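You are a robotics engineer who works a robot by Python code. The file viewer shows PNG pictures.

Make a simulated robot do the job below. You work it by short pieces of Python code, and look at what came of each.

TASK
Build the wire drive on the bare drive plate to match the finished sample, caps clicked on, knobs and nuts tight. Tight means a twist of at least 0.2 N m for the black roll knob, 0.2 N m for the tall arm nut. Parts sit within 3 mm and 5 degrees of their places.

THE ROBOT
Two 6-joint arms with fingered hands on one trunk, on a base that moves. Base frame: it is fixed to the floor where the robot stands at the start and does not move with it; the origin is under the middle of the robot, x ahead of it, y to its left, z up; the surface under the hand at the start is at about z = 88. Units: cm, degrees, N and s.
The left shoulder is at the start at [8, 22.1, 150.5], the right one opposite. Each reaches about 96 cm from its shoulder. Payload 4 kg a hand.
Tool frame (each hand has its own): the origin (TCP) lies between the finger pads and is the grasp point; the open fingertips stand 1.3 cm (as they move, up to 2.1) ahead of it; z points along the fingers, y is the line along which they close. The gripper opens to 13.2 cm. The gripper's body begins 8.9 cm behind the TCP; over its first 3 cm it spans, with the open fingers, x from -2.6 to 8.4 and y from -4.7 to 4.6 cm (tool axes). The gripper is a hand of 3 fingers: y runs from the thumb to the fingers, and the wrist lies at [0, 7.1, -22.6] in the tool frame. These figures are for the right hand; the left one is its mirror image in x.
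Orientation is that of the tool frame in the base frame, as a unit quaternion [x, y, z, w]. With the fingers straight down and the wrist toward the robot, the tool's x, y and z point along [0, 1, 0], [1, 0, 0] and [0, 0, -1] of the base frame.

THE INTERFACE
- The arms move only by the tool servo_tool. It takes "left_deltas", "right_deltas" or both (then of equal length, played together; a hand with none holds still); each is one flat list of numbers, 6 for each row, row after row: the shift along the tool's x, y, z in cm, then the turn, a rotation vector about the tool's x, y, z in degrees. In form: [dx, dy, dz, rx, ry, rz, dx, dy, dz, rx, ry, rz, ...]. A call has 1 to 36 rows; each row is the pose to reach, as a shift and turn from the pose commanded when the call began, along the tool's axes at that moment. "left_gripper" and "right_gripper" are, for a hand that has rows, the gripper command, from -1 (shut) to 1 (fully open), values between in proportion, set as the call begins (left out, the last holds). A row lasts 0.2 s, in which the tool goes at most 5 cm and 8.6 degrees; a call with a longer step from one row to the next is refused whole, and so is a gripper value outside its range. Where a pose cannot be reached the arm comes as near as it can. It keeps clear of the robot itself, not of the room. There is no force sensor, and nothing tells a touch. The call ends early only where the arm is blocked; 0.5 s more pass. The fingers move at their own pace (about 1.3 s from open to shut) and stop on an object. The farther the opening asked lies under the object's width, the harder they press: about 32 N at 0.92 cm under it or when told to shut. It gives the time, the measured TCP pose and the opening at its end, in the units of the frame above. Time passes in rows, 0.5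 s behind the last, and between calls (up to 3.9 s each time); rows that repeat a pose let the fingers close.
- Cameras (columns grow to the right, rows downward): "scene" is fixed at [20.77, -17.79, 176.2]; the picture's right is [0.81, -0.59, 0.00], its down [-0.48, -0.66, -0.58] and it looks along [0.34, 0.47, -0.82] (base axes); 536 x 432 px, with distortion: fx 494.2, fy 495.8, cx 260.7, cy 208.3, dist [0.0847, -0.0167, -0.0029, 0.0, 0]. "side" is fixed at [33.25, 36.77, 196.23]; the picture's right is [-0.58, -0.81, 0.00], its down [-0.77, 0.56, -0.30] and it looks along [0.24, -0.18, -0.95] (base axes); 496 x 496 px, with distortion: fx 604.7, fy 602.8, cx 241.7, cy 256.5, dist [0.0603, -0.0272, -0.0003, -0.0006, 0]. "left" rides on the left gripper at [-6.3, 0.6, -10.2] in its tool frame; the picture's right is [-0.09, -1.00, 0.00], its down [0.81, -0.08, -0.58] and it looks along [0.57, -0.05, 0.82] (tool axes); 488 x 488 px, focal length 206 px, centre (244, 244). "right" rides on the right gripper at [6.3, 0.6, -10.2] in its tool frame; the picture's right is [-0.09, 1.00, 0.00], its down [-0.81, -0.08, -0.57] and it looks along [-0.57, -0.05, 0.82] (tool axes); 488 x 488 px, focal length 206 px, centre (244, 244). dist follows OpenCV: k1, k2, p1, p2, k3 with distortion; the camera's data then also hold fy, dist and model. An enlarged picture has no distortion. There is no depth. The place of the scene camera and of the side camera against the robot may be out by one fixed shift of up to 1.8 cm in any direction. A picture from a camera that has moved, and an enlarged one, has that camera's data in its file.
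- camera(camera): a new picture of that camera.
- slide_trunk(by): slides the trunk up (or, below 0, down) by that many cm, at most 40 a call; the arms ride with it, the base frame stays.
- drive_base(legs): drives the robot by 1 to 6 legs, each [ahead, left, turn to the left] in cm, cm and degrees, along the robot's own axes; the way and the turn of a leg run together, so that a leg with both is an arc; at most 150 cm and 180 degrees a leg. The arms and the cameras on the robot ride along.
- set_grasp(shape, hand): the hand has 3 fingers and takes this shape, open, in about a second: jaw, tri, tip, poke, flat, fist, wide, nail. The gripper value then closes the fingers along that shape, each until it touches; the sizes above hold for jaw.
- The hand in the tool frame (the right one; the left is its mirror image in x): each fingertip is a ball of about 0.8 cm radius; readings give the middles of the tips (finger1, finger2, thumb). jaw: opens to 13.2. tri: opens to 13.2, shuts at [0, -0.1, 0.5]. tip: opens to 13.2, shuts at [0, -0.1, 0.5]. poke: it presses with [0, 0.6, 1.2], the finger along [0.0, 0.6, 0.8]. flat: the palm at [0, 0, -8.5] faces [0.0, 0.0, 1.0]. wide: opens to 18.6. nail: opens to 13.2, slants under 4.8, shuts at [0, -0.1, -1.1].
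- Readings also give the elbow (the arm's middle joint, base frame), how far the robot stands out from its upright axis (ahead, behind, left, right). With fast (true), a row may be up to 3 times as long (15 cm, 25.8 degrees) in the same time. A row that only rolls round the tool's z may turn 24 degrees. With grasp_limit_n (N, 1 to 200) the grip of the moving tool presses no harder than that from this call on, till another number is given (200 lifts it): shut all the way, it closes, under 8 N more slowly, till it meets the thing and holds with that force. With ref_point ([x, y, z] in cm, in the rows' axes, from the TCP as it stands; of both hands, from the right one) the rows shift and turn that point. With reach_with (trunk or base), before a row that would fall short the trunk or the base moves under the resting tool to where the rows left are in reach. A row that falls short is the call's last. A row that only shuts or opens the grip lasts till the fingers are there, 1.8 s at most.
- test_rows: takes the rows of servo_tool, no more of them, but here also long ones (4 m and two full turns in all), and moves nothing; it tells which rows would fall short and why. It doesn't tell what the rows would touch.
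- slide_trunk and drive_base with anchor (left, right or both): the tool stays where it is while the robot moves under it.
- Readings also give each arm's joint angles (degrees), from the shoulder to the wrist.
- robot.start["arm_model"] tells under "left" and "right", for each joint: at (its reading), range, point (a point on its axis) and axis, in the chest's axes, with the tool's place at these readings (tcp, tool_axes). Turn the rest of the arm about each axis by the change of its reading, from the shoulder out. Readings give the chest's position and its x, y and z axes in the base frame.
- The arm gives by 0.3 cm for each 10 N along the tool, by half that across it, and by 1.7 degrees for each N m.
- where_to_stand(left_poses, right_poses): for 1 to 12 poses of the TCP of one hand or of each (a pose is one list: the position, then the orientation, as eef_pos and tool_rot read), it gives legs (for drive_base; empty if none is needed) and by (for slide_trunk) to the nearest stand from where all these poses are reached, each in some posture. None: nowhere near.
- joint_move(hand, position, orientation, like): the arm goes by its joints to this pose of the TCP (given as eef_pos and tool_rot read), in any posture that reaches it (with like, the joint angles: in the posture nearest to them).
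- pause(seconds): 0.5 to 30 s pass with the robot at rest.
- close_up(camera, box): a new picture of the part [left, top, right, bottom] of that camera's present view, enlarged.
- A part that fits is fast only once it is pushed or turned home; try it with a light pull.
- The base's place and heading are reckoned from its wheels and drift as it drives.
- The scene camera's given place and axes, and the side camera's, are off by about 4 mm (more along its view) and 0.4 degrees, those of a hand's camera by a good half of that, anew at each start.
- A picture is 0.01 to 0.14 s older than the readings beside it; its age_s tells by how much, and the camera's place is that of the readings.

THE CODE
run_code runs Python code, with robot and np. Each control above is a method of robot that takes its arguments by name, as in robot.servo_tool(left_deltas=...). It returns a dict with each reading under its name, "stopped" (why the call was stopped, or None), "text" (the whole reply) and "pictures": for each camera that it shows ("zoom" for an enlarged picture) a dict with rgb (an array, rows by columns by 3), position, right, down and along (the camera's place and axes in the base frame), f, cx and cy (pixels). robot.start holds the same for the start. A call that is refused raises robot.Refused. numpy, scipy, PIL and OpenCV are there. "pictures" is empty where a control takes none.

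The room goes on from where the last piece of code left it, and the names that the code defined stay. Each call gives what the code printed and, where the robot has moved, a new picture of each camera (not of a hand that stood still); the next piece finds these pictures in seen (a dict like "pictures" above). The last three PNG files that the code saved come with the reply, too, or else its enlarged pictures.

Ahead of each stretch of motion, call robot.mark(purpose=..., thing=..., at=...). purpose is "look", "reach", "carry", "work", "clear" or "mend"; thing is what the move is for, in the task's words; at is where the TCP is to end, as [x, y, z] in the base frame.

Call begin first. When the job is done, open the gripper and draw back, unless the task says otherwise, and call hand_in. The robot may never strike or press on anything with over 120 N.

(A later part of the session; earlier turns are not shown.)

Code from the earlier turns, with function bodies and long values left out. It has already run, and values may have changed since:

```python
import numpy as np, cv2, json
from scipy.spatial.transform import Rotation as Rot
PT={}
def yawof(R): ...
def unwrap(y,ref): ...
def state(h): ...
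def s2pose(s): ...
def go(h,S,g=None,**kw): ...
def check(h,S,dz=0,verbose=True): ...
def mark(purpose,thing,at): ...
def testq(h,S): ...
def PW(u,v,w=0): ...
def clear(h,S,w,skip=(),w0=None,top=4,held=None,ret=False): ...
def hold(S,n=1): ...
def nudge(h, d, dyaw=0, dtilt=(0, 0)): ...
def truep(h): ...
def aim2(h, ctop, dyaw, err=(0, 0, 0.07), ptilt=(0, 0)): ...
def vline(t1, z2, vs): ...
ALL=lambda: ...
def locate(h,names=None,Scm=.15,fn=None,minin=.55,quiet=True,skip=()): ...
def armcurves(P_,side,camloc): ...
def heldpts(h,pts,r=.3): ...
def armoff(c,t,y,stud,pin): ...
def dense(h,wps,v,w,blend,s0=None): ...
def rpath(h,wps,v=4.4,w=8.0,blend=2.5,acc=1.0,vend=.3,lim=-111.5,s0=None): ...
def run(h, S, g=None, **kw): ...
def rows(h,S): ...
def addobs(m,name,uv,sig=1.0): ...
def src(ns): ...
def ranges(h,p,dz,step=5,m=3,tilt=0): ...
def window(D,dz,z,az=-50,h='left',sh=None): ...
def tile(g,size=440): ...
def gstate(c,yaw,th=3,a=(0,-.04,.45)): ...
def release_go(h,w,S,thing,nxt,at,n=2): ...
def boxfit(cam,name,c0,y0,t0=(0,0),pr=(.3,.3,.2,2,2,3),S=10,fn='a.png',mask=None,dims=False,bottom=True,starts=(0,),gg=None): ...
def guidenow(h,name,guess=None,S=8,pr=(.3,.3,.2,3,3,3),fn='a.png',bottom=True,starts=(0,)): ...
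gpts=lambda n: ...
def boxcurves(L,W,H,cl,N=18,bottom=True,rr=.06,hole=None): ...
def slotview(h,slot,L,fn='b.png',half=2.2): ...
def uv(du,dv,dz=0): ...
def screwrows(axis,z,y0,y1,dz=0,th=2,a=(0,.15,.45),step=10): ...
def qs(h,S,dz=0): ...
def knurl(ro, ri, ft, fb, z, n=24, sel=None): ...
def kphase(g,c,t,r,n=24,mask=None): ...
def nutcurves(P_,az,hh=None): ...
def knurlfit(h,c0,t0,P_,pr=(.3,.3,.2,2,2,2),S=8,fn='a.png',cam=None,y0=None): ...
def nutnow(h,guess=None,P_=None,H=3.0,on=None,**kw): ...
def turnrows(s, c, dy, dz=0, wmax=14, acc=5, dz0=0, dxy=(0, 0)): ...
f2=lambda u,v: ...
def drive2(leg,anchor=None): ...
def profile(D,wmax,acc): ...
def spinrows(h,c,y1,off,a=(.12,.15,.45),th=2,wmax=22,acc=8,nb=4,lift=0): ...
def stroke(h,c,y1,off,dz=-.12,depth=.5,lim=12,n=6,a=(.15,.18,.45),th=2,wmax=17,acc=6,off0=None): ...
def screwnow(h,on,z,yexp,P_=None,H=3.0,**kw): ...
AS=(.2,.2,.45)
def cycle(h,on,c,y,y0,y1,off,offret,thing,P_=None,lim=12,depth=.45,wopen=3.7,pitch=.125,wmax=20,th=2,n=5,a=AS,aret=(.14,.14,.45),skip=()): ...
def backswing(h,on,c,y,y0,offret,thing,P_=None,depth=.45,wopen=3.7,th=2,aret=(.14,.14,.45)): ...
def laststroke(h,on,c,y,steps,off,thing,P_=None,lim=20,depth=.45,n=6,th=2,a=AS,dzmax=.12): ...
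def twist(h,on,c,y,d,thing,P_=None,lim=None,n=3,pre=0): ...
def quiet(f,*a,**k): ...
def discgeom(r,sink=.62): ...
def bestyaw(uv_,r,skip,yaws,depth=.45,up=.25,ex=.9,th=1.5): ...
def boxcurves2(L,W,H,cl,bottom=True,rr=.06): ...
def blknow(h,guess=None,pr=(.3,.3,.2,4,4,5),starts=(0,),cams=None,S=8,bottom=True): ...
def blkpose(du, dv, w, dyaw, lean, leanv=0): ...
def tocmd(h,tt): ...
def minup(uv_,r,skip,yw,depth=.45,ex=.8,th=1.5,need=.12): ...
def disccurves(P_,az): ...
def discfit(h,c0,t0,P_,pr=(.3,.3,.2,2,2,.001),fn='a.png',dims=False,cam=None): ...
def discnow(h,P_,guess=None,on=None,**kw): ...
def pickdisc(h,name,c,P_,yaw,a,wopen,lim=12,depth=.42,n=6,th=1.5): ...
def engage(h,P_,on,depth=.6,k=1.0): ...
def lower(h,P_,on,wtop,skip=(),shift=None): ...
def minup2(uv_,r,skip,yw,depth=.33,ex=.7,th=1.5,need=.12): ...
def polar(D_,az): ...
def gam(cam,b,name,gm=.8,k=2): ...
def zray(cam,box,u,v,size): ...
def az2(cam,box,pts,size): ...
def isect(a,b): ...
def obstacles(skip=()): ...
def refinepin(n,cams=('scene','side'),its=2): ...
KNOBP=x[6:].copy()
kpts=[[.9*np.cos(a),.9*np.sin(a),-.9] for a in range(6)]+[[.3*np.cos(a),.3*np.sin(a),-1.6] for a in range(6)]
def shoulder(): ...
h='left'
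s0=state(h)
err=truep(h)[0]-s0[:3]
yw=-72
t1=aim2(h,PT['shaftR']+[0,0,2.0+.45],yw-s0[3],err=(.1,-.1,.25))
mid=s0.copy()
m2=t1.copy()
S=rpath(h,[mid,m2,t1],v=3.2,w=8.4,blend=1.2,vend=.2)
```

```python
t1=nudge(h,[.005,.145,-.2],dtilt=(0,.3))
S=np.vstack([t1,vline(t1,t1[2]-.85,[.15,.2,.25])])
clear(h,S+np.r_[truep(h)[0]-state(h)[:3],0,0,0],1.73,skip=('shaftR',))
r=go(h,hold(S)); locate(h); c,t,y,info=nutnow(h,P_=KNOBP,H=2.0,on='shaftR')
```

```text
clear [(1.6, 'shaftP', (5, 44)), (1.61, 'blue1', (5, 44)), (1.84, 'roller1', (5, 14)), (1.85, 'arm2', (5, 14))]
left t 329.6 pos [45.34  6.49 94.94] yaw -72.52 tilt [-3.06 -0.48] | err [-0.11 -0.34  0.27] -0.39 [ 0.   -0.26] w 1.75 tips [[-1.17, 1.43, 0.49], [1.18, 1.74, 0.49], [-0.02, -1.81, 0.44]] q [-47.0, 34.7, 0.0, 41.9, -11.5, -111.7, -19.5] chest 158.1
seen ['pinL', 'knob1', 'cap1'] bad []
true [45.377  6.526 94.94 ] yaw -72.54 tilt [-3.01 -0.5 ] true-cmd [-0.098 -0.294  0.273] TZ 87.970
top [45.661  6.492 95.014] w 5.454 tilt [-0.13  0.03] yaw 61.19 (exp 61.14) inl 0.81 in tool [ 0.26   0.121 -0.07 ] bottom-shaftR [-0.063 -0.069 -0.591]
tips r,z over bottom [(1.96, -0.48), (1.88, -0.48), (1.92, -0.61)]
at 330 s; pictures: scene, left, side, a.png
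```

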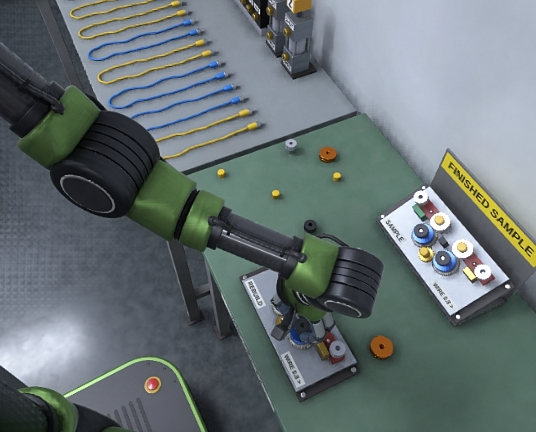

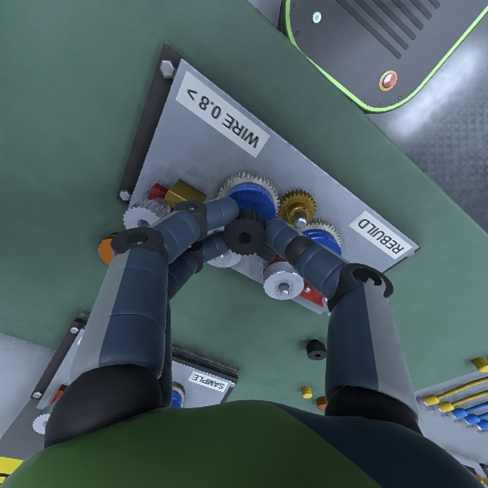

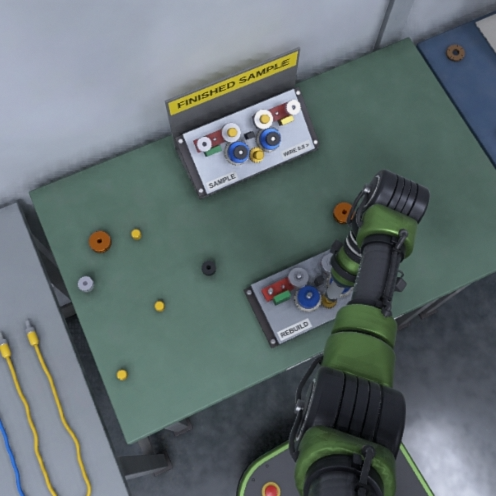

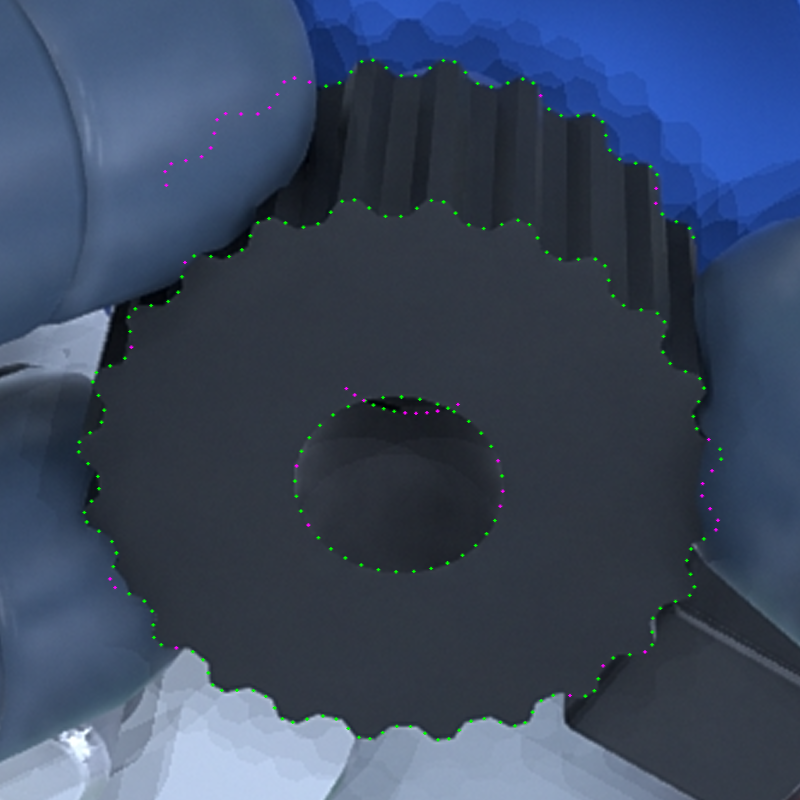

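```python
t1=nudge(h,[.06,.07,0])
S=vline(t1,t1[2]-.68,[.2,.2,.2])
r=go(h,hold(S)); locate(h); c,t,y,info=nutnow(h,P_=KNOBP,H=2.0,on='shaftR')
```

```text
left t 331.0 pos [45.38  6.59 94.4 ] yaw -72.62 tilt [-3.05 -0.59] | err [-0.16 -0.3   0.41] -0.50 [ 0.02 -0.37] w 1.75 tips [[-1.17, 1.43, 0.49], [1.18, 1.74, 0.49], [-0.02, -1.81, 0.44]] q [-46.9, 35.1, 0.0, 40.1, -11.5, -110.3, -19.4] chest 158.12
seen ['pinL', 'knob1'] bad []
true [45.383  6.6   94.367] yaw -72.63 tilt [-3.07 -0.6 ] true-cmd [-0.158 -0.282  0.388] TZ 87.971
top [45.658  6.544 94.506] w 4.945 tilt [-0.04  0.06] yaw 60.91 (exp 61.10) inl 0.80 in tool [ 0.245  0.142 -0.134] bottom-shaftR [-0.066 -0.014 -1.1  ]
tips r,z over bottom [(1.94, -0.55), (1.88, -0.54), (1.94, -0.68)]
at 331 s; pictures: scene, left, side, a.png
```

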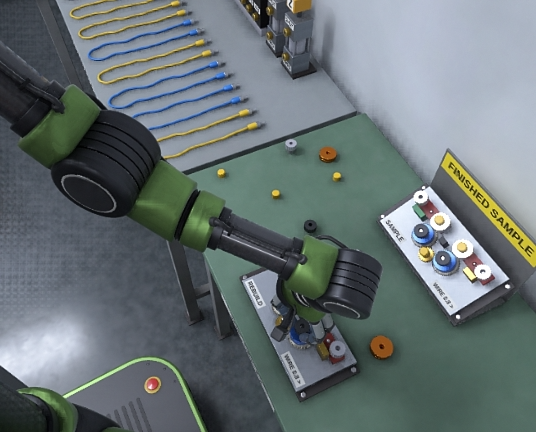

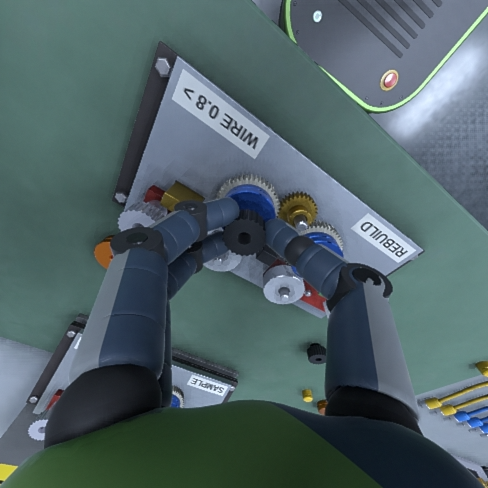

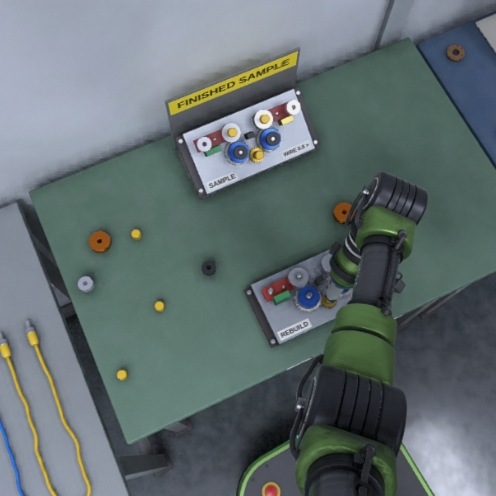

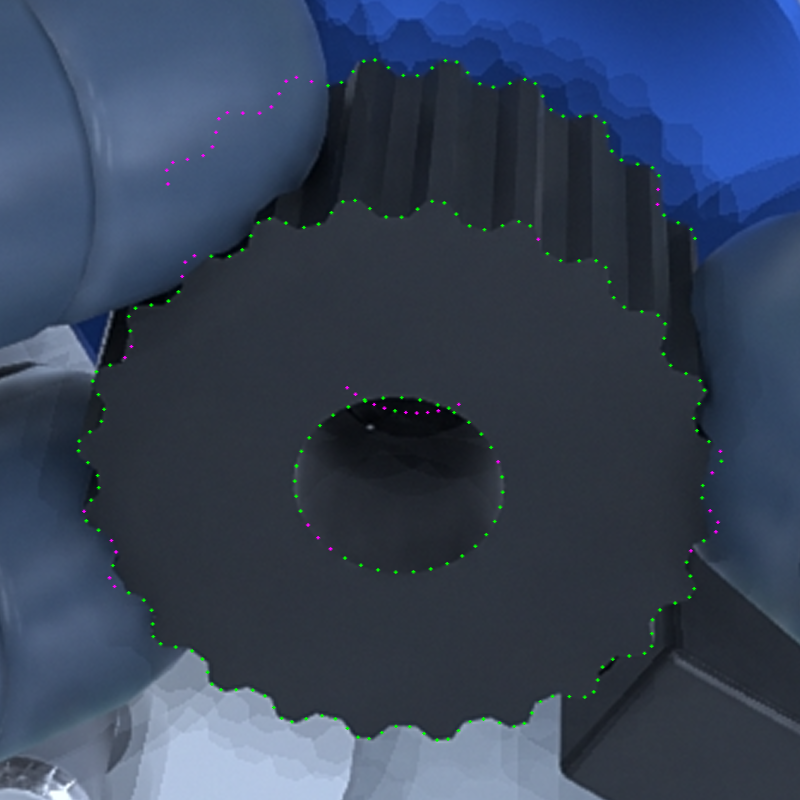

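```python
for n in ('off','offret','off0','cax','OFF'):
    print(n, globals().get(n))
s=state(h); p,R=truep(h)
cax=np.r_[PT['shaftR'][:2]*.5+c[:2]*.5,0]-np.array([-.1,-.26,0])
S=turnrows(s,cax,-218-s[3],dz=-.05,wmax=17,acc=5,dz0=.03)
print(len(S)); check(h,S); clear(h,S+[-.1,-.26,.35,0,0,0],1.75,skip=('shaftR',)); print(S[[0,-1]].round(2), s.round(2), (p-s[:3]).round(3))
```

```text
off [-0.15906766 -0.09636727  0.61531192  0.          0.          0.        ]
offret None
off0 None
cax [48.66500973  0.24805788 91.94512087]
OFF [-0.3  -0.08  0.33]
12
rows 12 ikerr 0.01 margin 6.2 qmin [ -50.   13.    0.   39.  -37. -109. -161.] qmax [-46.  35.   0.  74. -12. -52. -24.] qend [ -46.   13.    0.   74.  -12.  -52. -161.]
clear [(0.93, 'arm2', (8, 43)), (0.99, 'blue1', (11, 44)), (1.01, 'roller1', (9, 44)), (1.11, 'shaftP', (10, 29))]
[[  45.55    6.9    93.99  -76.62   -3.08    0.02]
 [  46.04    6.89   93.96 -218.      2.42    1.91]] [ 45.54   6.88  93.98 -72.11  -3.07  -0.22] [-0.158 -0.282  0.388]
at 331 s; pictures: none, as the robot has not moved
```

```python
S=turnrows(s,cax,-218-s[3],dz=-.05,wmax=17,acc=5,dz0=.03,dxy=(0,-.08))
yh=unwrap(yawof(R),s[3])
mark('work','black roll knob',S[-1,:3]+[0,0,.35]); r=run(h,hold(S))
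p,R=locate(h); d=unwrap(yawof(R),state(h)[3])-yh; c2,t,y2,i=screwnow(h,'shaftR',c[2]+.125*d/360,y+d,KNOBP)
print('turned',d,'adv',c[2]-c2[2]); TOT=-d; c,y=c2,y2
```

```text
left t 334.2 pos [45.99  6.57 94.17] yaw -218.16 tilt [2.67 1.55] | err [-0.04 -0.24  0.21] -0.16 [ 0.25 -0.36] w 1.82 tips [[-1.18, 1.32, 0.57], [1.18, 1.74, 0.49], [0.05, -1.83, 0.35]] q [-46.7, 12.7, 0.0, 74.8, -12.9, -52.2, -160.1] chest 158.27
seen ['shaftL', 'shaftP', 'orange1'] bad []
true [46.014  6.71  94.263] yaw -218.14 tilt [2.64 1.56] true-cmd [-0.04  -0.119  0.296] TZ 87.971
w 4.874 off [0.    0.006] tilt [ 0.13 -0.09] yaw -83.02 (exp -84.61, lag 1.58) inl 0.83 in tool [ 0.292  0.147 -0.171]
tips r,z over bottom [(1.91, -0.66), (1.85, -0.6), (1.97, -0.61)]
turned -145.51222899609095 adv 0.07131793000245068
at 334 s; pictures: scene, left, side, a.png
```

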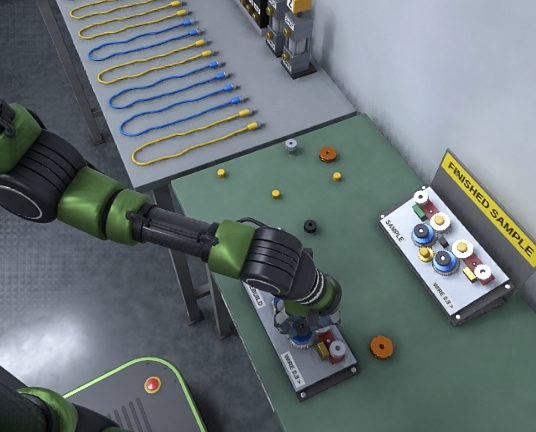

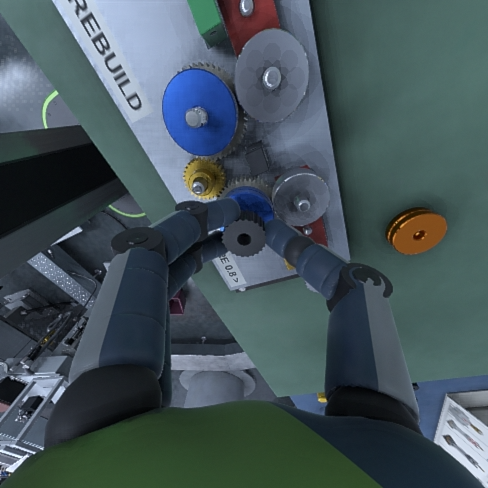

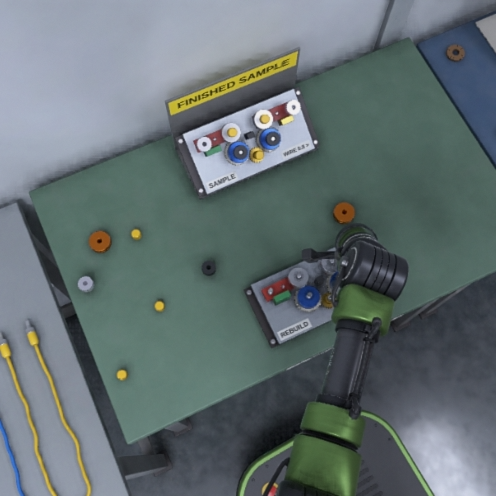

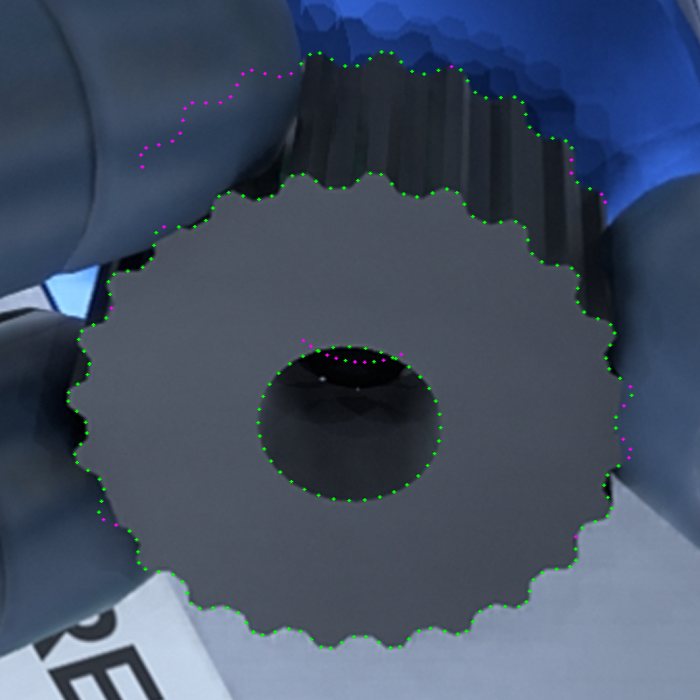

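```python
def cycle(h,on,c,y,y0,y1,off,offret,thing,P_=None,lim=12,depth=.45,wopen=3.7,pitch=.125,wmax=20,th=2,n=5,a=AS,aret=(.14,.14,.45),skip=(),lift=0):
    ax=np.r_[PT[on][:2],c[2]]
    S=spinrows(h,ax-[0,0,depth],y0,offret,a=aret,wmax=23,acc=9,th=th,lift=lift); S=np.vstack([state(h),S,S[-1]])
    mark('work',thing,S[-1,:3]); r=run(h,S,wopen,grasp_limit_n=200,quiet=True)
    if r is None or r.get('stopped'): print('STOP'); return None
    p,R=locate(h); c,t,y,i=screwnow(h,on,c[2],y,P_); s=state(h); off0=p-s[:3]; yh=unwrap(yawof(R),s[3])
    S=stroke(h,np.r_[PT[on][:2],c[2]],y1,off,dz=-pitch*abs(y1-y0)/360,depth=depth,n=n,a=a,th=th,wmax=wmax,acc=7,off0=off0)
    mark('work',thing,S[-1,:3]); r=run(h,hold(S),0,grasp_limit_n=lim)
    if r is None or r.get('stopped'): print('STOP'); return None
    p,R=locate(h); d=unwrap(yawof(R),state(h)[3])-yh; c2,t,y2,i=screwnow(h,on,c[2]+pitch*d/360,y+d,P_)
    print('== hand turned %.1f, advance %.3f (full: %.3f)'%(d,c[2]-c2[2],-pitch*d/360)); return c2,y2
def backswing(h,on,c,y,y0,offret,thing,P_=None,depth=.45,wopen=3.7,th=2,aret=(.14,.14,.45),lift=0):
    S=spinrows(h,np.r_[PT[on][:2],c[2]-depth],y0,offret,a=aret,wmax=23,acc=9,th=th,lift=lift); S=np.vstack([state(h),S,S[-1]])
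    mark('work',thing,S[-1,:3]); r=run(h,S,wopen,grasp_limit_n=200,quiet=True); assert r is not None and not r.get('stopped')
    locate(h); c,t,y,i=screwnow(h,on,c[2],y,P_); return c,y
offret=np.array([-.05,-.15,.28]); offs=np.array([-.05,-.14,.28])
for lift in(0,.3,.5):
  for wo in (3.3,3.5):
    S=spinrows(h,np.r_[PT['shaftR'][:2],c[2]-.45],112,offret,a=(.14,.14,.45),wmax=23,acc=9,lift=lift)
    print(lift,wo,end=' '); clear(h,S+np.r_[offret,0,0,0],wo,skip=('shaftR',))
check(h,S)
```

```text
0 3.3 clear [(0.39, 'arm2', (1, 44)), (0.73, 'shaftP', (6, 44)), (0.95, 'roller1', (0, 44)), (1.07, 'blue1', (0, 44))]
0 3.5 clear [(0.33, 'arm2', (1, 44)), (0.69, 'shaftP', (6, 44)), (0.94, 'roller1', (0, 44)), (1.1, 'blue1', (0, 44))]
0.3 3.3 clear [(0.55, 'arm2', (0, 44)), (0.91, 'shaftP', (0, 29)), (1.05, 'roller1', (0, 44)), (1.16, 'blue1', (0, 44))]
0.3 3.5 clear [(0.49, 'arm2', (1, 44)), (0.9, 'shaftP', (0, 29)), (1.04, 'roller1', (0, 44)), (1.2, 'blue1', (0, 44))]
0.5 3.3 clear [(0.6, 'arm2', (0, 44)), (0.97, 'shaftP', (0, 29)), (1.12, 'roller1', (0, 44)), (1.22, 'blue1', (15, 44))]
0.5 3.5 clear [(0.55, 'arm2', (0, 44)), (0.96, 'shaftP', (0, 29)), (1.11, 'roller1', (0, 44)), (1.25, 'blue1', (15, 44))]
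rows 16 ikerr 0.01 margin 4.2 qmin [ -51.   12.    0.   35.  -38. -111. -148.] qmax [-37.  38.   0.  74.  38. -51. 155.] qend [-42.  12.   0.  74.  15. -51. 155.]
at 334 s; pictures: none, as the robot has not moved
```

```python
r=cycle(h,'shaftR',c,y,112,-218,offs,offret,'black roll knob',P_=KNOBP,wopen=3.4,lift=.4); c,y=r; TOT+=330
```

```text
Traceback (most recent call last):
  File "code210", line 1, in <module>
    r=cycle(h,'shaftR',c,y,112,-218,offs,offret,'black roll knob',P_=KNOBP,wopen=3.4,lift=.4); c,y=r; TOT+=330
  File "code209", line 4, in cycle
    mark('work',thing,S[-1,:3]); r=run(h,S,wopen,grasp_limit_n=200,quiet=True)
                                   ~~~^^^^^^^^^^^^^^^^^^^^^^^^^^^^^^^^^^^^^^^^
Refused: row 4 steps farther than a row can; nothing moved
at 334 s; pictures: scene, side
```

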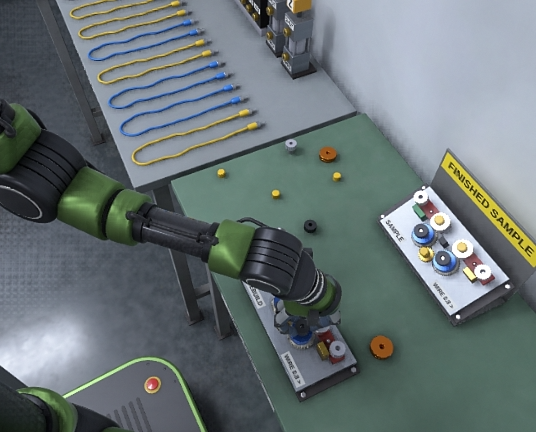

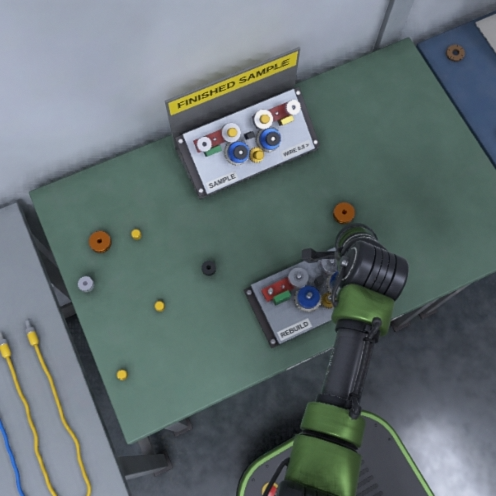

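```python
def spinrows(h,c,y1,off,a=(.12,.15,.45),th=2,wmax=22,acc=8,nb=4,lift=0):
    s=state(h); D=y1-s[3]; sg=np.sign(D); n=max(1,int(np.ceil((abs(D)-48)/wmax))); v=np.r_[8,16,[wmax]*n,16,8] if abs(D)>60 else np.r_[[8]*int(np.ceil(abs(D)/8))]
    f=np.cumsum(v)/v.sum(); d0=s-(gstate(c,s[3],th,a)-np.r_[off,0,0,0]); out=[]
    for k,u in enumerate(f):
        g=gstate(c,s[3]+D*u,th,a)-np.r_[off,0,0,0]; m=max(0,.6-.6*k/nb) if k<len(f)-1 else 0
        out.append(g+d0*m+[0,0,lift*(1 if k<len(f)-1 else .35),0,0,0])
    if lift: out.append(g)
    return np.array(out)
def steps(h,S):
    P=[s2pose(s) for s in np.vstack([state(h),S])]
    return np.array([np.r_[np.linalg.norm(b[0]-a[0]),Rot.from_matrix(a[1].T@b[1]).as_rotvec(degrees=True)] for a,b in zip(P,P[1:])]).round(2)
S=spinrows(h,np.r_[PT['shaftR'][:2],c[2]-.45],112,offret,a=(.14,.14,.45),wmax=23,acc=9,lift=.4); print(steps(h,S)); clear(h,S+np.r_[offret,0,0,0],3.4,skip=('shaftR',)); print(testq(h,S))
```

```text
[[  0.47   0.37   0.58  -7.6 ]
 [  0.05   0.11   0.68 -15.2 ]
 [  0.08   0.06   0.94 -21.86]
 [  0.09  -0.01   0.95 -21.86]
 [  0.09  -0.08   0.93 -21.86]
 [  0.08   0.     0.76 -21.86]
 [  0.08  -0.     0.76 -21.86]
 [  0.08   0.     0.76 -21.86]
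 [  0.08  -0.     0.76 -21.86]
 [  0.08   0.     0.76 -21.86]
 [  0.08   0.     0.76 -21.86]
 [  0.08  -0.     0.76 -21.86]
 [  0.08   0.     0.76 -21.86]
 [  0.08  -0.     0.76 -21.86]
 [  0.08  -0.     0.76 -21.86]
 [  0.06   0.     0.53 -15.21]
 [  0.26  -0.     0.27  -7.6 ]
 [  0.14   0.     0.     0.  ]]
clear [(0.69, 'arm2', (1, 44)), (1.13, 'shaftP', (7, 44)), (1.24, 'blue1', (17, 44)), (1.38, 'roller1', (0, 44))]
every row is in reach
None
at 334 s; pictures: scene, side
```

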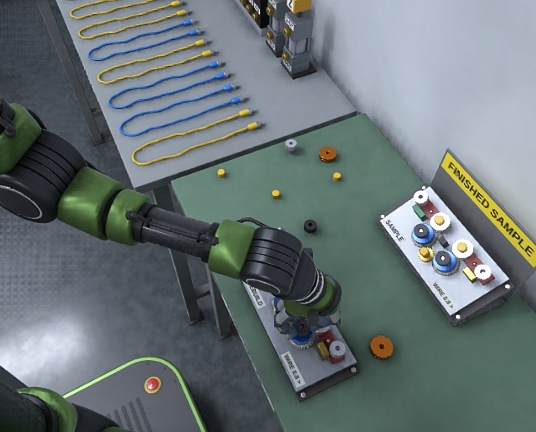

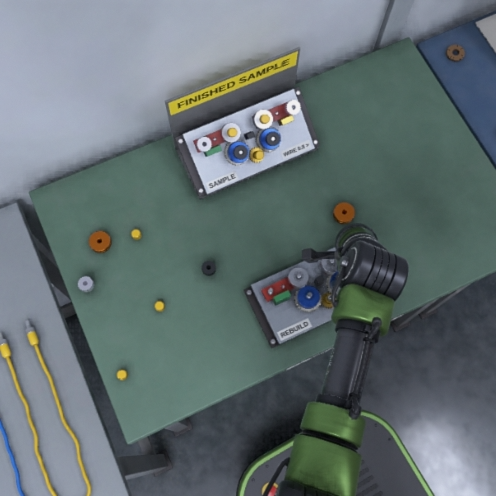

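```python
r=cycle(h,'shaftR',c,y,112,-218,offs,offret,'black roll knob',P_=KNOBP,wopen=3.4,lift=.4); c,y=r; TOT+=330
```

```text
seen ['shaftL', 'pinL', 'pinR', 'orange1'] bad []
true [45.973  6.533 94.426] yaw 111.53 tilt [2.18 0.54] true-cmd [ 0.017 -0.076  0.285] TZ 87.971
w 4.857 off [-0.001  0.01 ] tilt [-0.02 -0.09] yaw -82.97 (exp -83.02, lag 0.05) inl 0.91 in tool [0.222 0.124 0.011]
tips r,z over bottom [(2.6, -0.43), (2.6, -0.41), (2.63, -0.47)]
left t 344.7 pos [45.93  6.55 94.17] yaw -218.14 tilt [1.64 1.04] | err [-0.14 -0.17  0.15] -0.14 [ 0.41 -0.53] w 1.72 tips [[-1.17, 1.45, 0.43], [1.2, 1.78, 0.48], [0.01, -1.58, 0.37]] q [-46.7, 12.3, 0.0, 75.2, -12.8, -51.1, -160.0] chest 158.21
seen ['shaftL', 'shaftP', 'orange1'] bad []
true [46.081  6.609 94.202] yaw -218.00 tilt [1.68 1.05] true-cmd [-0.    -0.103  0.19 ] TZ 87.971
w 4.711 off [-0.012  0.026] tilt [ 0.04 -0.27] yaw -410.63 (exp -412.51, lag 1.87) inl 0.74 in tool [ 0.248  0.278 -0.064]
tips r,z over bottom [(1.85, -0.44), (1.79, -0.5), (1.86, -0.5)]
== hand turned -329.5, advance 0.147 (full: 0.114)
at 345 s; pictures: scene, side, a.png
```

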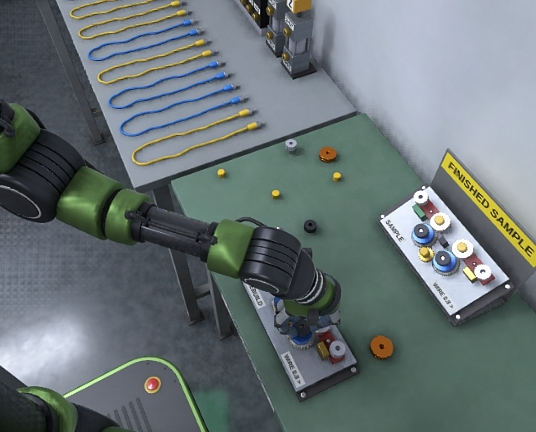

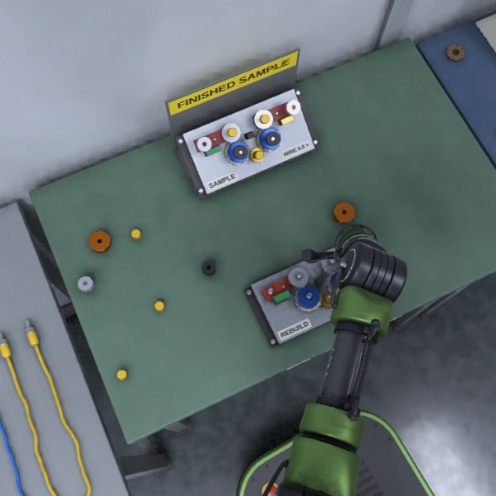

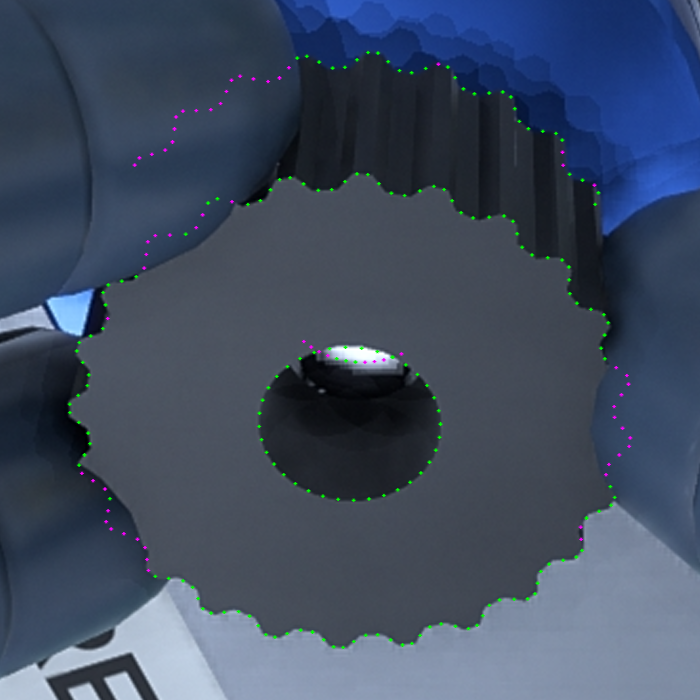

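```python
offs=np.array([-.02,-.11,.24]); offret=np.array([0,-.09,.28])
r=cycle(h,'shaftR',c,y,112,-218,offs,offret,'black roll knob',P_=KNOBP,wopen=3.4,lift=.45,pitch=.17,depth=.48,aret=(.14,.18,.45),a=(.2,.24,.45)); c,y=r; TOT+=330
```

```text
seen ['shaftL', 'pinL', 'pinR', 'orange1'] bad []
true [45.872  6.38  94.291] yaw 111.65 tilt [2.12 0.52] true-cmd [-0.057 -0.14   0.339] TZ 87.972
w 4.757 off [ 0.    -0.004] tilt [0.02 0.05] yaw -410.86 (exp -410.63, lag -0.23) inl 0.90 in tool [ 0.074  0.217 -0.02 ]
tips r,z over bottom [(2.61, -0.47), (2.58, -0.46), (2.75, -0.6)]
left t 355.3 pos [46.12  6.47 94.09] yaw -218.36 tilt [1.66 1.3 ] | err [ 0.05 -0.19  0.2 ] -0.36 [ 0.43 -0.28] w 1.93 tips [[-1.25, 1.46, 0.34], [1.14, 1.9, 0.4], [0.06, -1.5, 0.28]] q [-46.6, 12.3, 0.0, 75.0, -12.6, -50.9, -160.2] chest 158.2
seen ['shaftL', 'shaftP', 'orange1'] bad []
true [46.143  6.562 94.14 ] yaw -218.30 tilt [1.68 1.25] true-cmd [ 0.071 -0.103  0.257] TZ 87.972
w 4.660 off [0.005 0.011] tilt [ 0.13 -0.05] yaw -737.39 (exp -740.80, lag 3.41) inl 0.74 in tool [ 0.252  0.332 -0.073]
tips r,z over bottom [(1.89, -0.36), (1.81, -0.42), (1.83, -0.41)]
== hand turned -329.9, advance 0.096 (full: 0.156)
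at 355 s; pictures: scene, side, a.png
```

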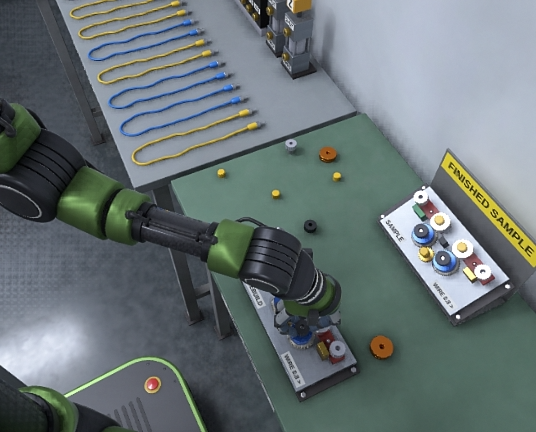

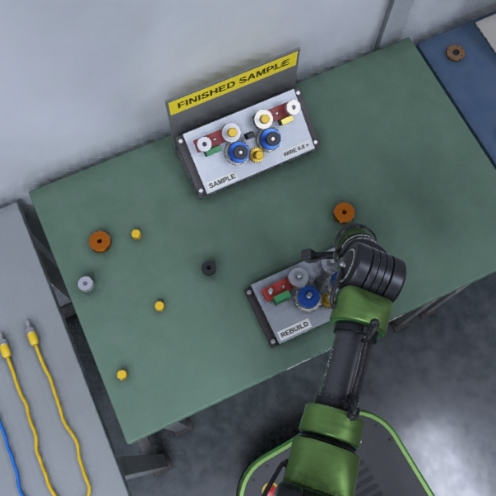

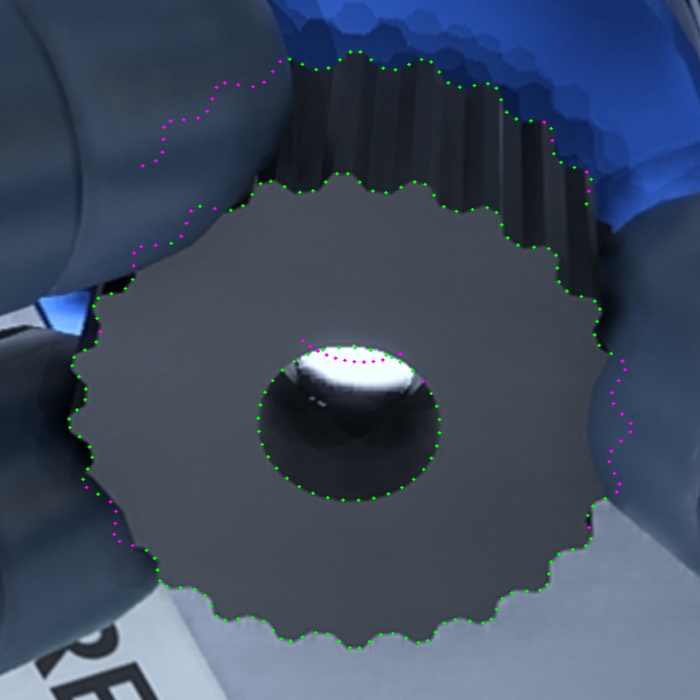

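```python
c[2]=.5*c[2]+.5*PW(0,0,4.64)[2]
offs=np.array([0,-.11,.26]); offret=np.array([-.03,-.11,.31])
r=cycle(h,'shaftR',c,y,112,-218,offs,offret,'black roll knob',P_=KNOBP,wopen=3.4,lift=.5,pitch=.125,depth=.5,aret=(.16,.18,.45),a=(.2,.24,.45)); c,y=r; TOT+=330
```

```text
seen ['shaftL', 'pinL', 'pinR', 'orange1'] bad []
true [45.988  6.441 94.035] yaw 111.82 tilt [2.02 0.63] true-cmd [ 0.019 -0.113  0.186] TZ 87.971
w 4.635 off [-0.007  0.   ] tilt [-0.05 -0.02] yaw -737.36 (exp -737.39, lag 0.02) inl 0.89 in tool [ 0.209  0.215 -0.153]
tips r,z over bottom [(2.75, -0.71), (2.54, -0.54), (2.85, -0.68)]
left t 365.9 pos [46.01  6.6  93.97] yaw -218.35 tilt [1.51 1.35] | err [-0.04 -0.07  0.21] -0.35 [ 0.28 -0.23] w 1.8 tips [[-1.15, 1.38, 0.48], [1.23, 1.65, 0.54], [-0.05, -1.69, 0.24]] q [-46.6, 12.3, 0.0, 74.8, -12.3, -50.8, -160.2] chest 158.21
seen ['shaftL', 'shaftP', 'orange1'] bad []
true [46.034  6.613 93.982] yaw -218.31 tilt [1.51 1.37] true-cmd [-0.018 -0.053  0.218] TZ 87.971
w 4.510 off [-0.007  0.012] tilt [-0.  -0.1] yaw -1067.15 (exp -1067.49, lag 0.35) inl 0.76 in tool [ 0.231  0.225 -0.082]
tips r,z over bottom [(1.81, -0.51), (1.76, -0.58), (1.92, -0.39)]
== hand turned -330.1, advance 0.125 (full: 0.115)
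at 366 s; pictures: scene, side, a.png
```

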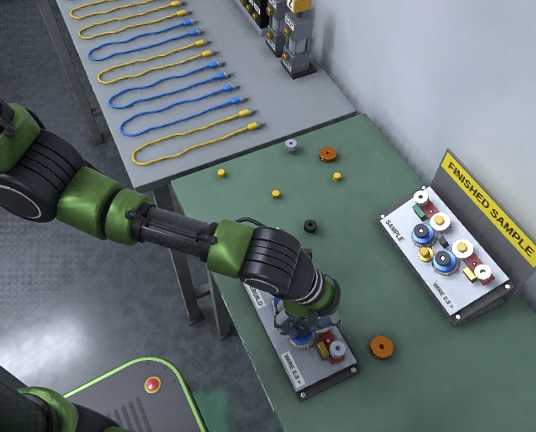

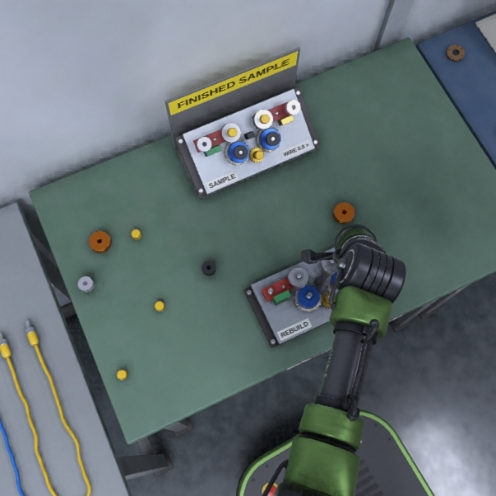

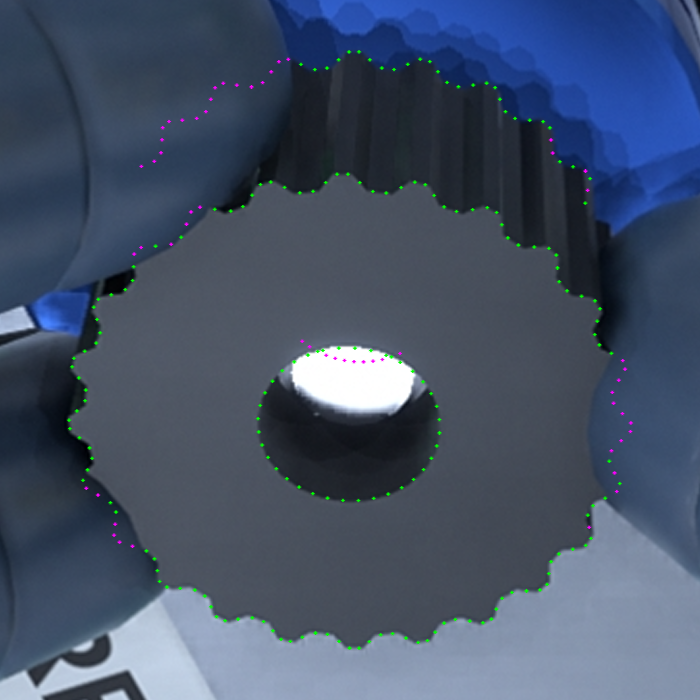

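```python
offs=np.array([-.01,-.08,.24]); offret=np.array([0,-.11,.26])
c,y=backswing(h,'shaftR',c,y,114,offret,'black roll knob',KNOBP,depth=.48,wopen=3.4,aret=(.16,.2,.45),lift=.6)
c,y=laststroke(h,'shaftR',c,y,[7,14]+[20]*12+[18,15,12,10,8,6,3],offs,'black roll knob',KNOBP,lim=16,depth=.48,a=(.2,.24,.45),dzmax=.11,n=5); TOT+=333
```

```text
seen ['shaftL', 'pinL', 'pinR', 'orange1'] bad []
true [45.909  6.336 94.022] yaw 113.71 tilt [2.17 0.69] true-cmd [-0.054 -0.2    0.246] TZ 87.971
w 4.497 off [-0.005  0.004] tilt [ 0.01 -0.11] yaw -1067.22 (exp -1067.15, lag -0.08) inl 0.89 in tool [ 0.084  0.284 -0.026]
tips r,z over bottom [(2.67, -0.56), (2.51, -0.4), (2.97, -0.54)]
left t 376.9 pos [46.    6.61 93.9 ] yaw -219.37 tilt [1.36 1.13] | err [-0.06 -0.02  0.23] -0.37 [ 0.1  -0.42] w 1.5 tips [[-1.18, 1.44, 0.53], [1.19, 1.68, 0.54], [0.01, -1.68, 0.39]] q [-46.5, 12.1, 0.0, 74.9, -11.6, -50.1, -161.5] chest 158.2
seen ['shaftL', 'shaftP', 'orange1'] bad []
true [46.038  6.596 93.911] yaw -219.31 tilt [1.35 1.15] true-cmd [-0.023 -0.033  0.242] TZ 87.971
w 4.399 off [-0.01  0.01] tilt [ 0.   -0.16] yaw -1397.31 (exp -1400.24, lag 2.93) inl 0.73 in tool [ 0.227  0.234 -0.044]
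tips r,z over bottom [(1.87, -0.53), (1.75, -0.54), (1.91, -0.5)]
== hand turned -333.0, advance 0.098 (full: 0.116); yaw true-cmd -0.32
at 377 s; pictures: scene, left, side, a.png
```

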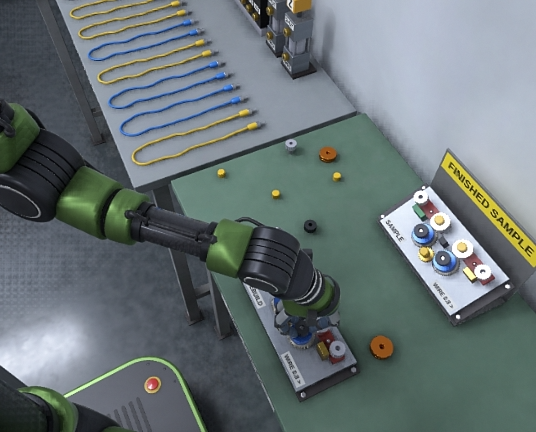

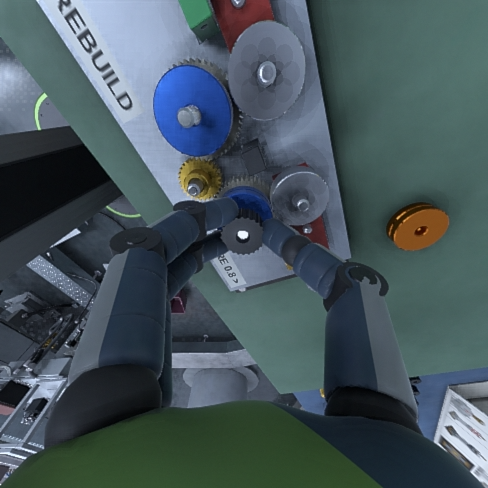

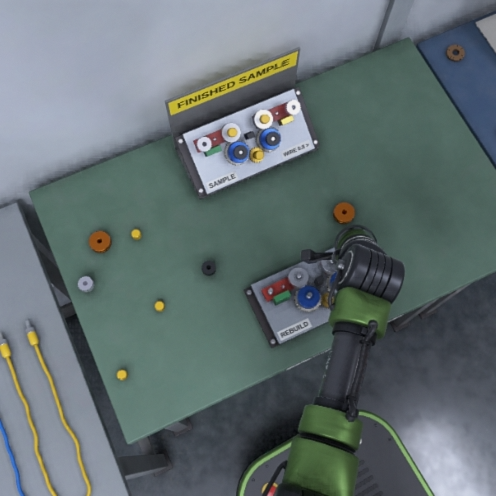

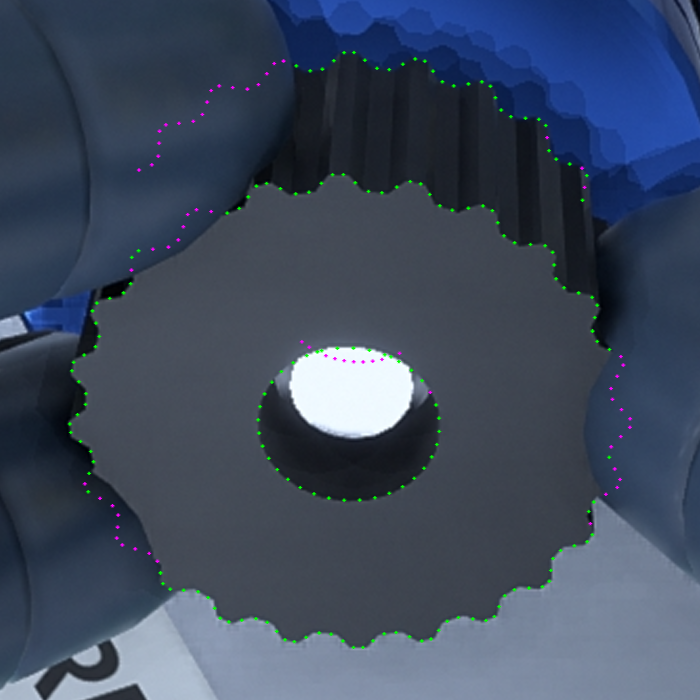

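```python
offret=np.array([-.02,-.15,.25])
c,y=backswing(h,'shaftR',c,y,114,offret,'black roll knob',KNOBP,depth=.48,wopen=3.4,aret=(.18,.2,.45),lift=.7)
offs=truep(h)[0]-state(h)[:3]
c,y=laststroke(h,'shaftR',c,y,[6,8,8,8,8,6,4,2],offs,'black roll knob',KNOBP,lim=200,depth=.48,a=(.2,.22,.45),dzmax=.02,n=3); TOT+=50
```

```text
seen ['shaftL', 'pinL', 'pinR', 'orange1'] bad []
true [46.065  6.422 93.949] yaw 113.82 tilt [1.83 0.56] true-cmd [ 0.068 -0.164  0.273] TZ 87.971
w 4.392 off [-0.006  0.002] tilt [-0.04 -0.05] yaw -1397.37 (exp -1397.31, lag -0.06) inl 0.90 in tool [0.263 0.266 0.005]
tips r,z over bottom [(2.69, -0.4), (2.53, -0.45), (2.91, -0.44)]
left t 385.3 pos [45.8   6.23 93.65] yaw 63.84 tilt [ 2.03 -1.43] | err [ 0.07 -0.19  0.03] -0.16 [ 0.23 -0.55] w 1.7 tips [[-1.17, 1.53, 0.53], [1.2, 1.66, 0.49], [0.01, -1.47, 0.33]] q [-38.8, 18.5, 0.0, 65.9, 36.6, -73.2, 102.2] chest 158.19
seen ['studL', 'pinL', 'pinR'] bad []
true [45.755  6.254 93.777] yaw 63.95 tilt [ 2.07 -1.44] true-cmd [ 0.024 -0.168  0.154] TZ 87.971
w 4.385 off [-0.002  0.005] tilt [ 0.03 -0.05] yaw -1440.89 (exp -1447.25, lag 6.36) inl 0.75 in tool [ 0.164  0.269 -0.158]
tips r,z over bottom [(1.86, -0.63), (1.75, -0.59), (1.72, -0.56)]
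== hand turned -49.9, advance 0.006 (full: 0.017); yaw true-cmd -0.05
at 385 s; pictures: scene, left, side, a.png
```

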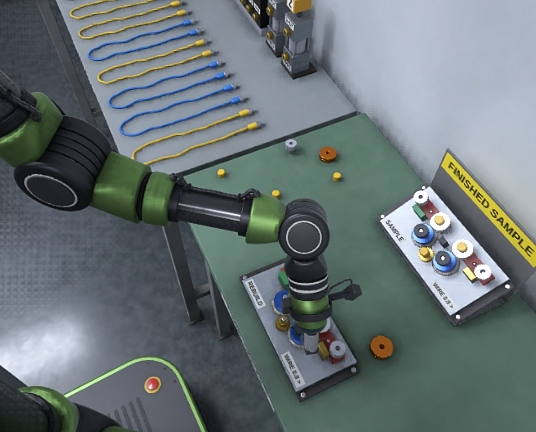

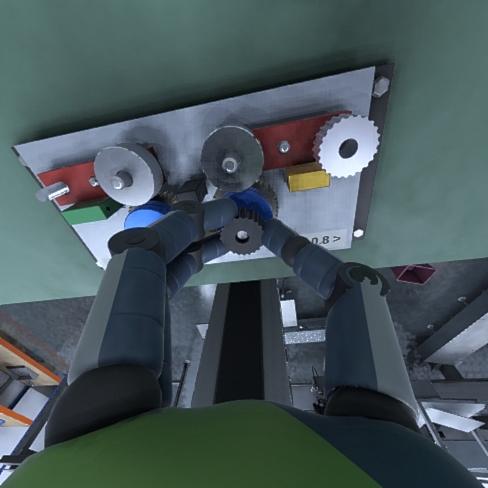

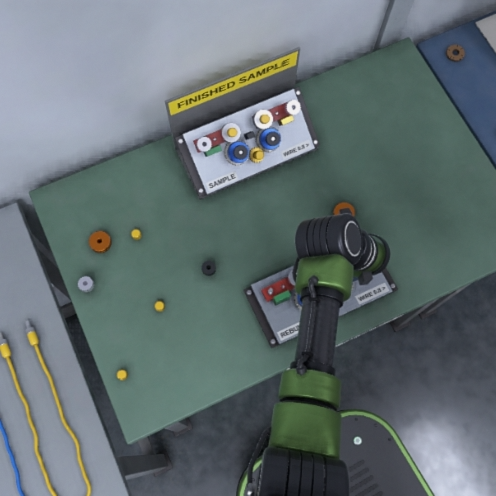

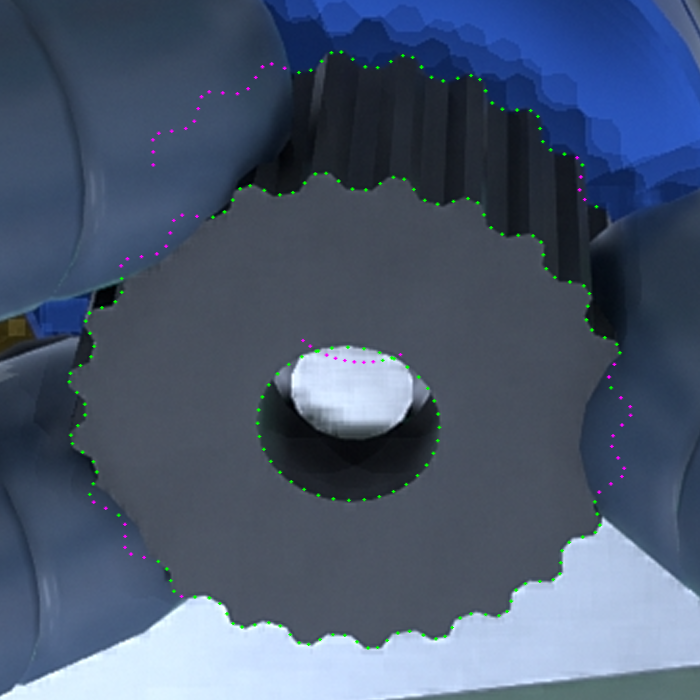

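```python
c,y=twist(h,'shaftR',c,y,13,'black roll knob',KNOBP)
```

```text
left t 387.0 pos [45.58  6.21 93.75] yaw 51.53 tilt [ 1.76 -1.6 ] | err [-0.08 -0.21  0.13] 0.53 [ 0.21 -0.34] w 1.71 tips [[-1.17, 1.53, 0.53], [1.2, 1.66, 0.49], [0.01, -1.47, 0.33]] q [-38.4, 21.1, 0.0, 62.1, 37.9, -80.2, 91.1] chest 158.19
seen ['studL', 'pinL', 'pinR'] bad []
true [45.693  6.237 93.79 ] yaw 51.52 tilt [ 1.79 -1.56] true-cmd [ 0.027 -0.186  0.167] TZ 87.971
w 4.399 off [ 0.004 -0.008] tilt [ 0.04 -0.11] yaw -1451.65 (exp -1447.11, lag -4.55) inl 0.74 in tool [ 0.167  0.272 -0.159]
tips r,z over bottom [(1.85, -0.64), (1.75, -0.59), (1.73, -0.56)]
== hand turned -12.43, part turned -10.76; yaw true-cmd 0.52
at 387 s; pictures: scene, left, side, a.png
```

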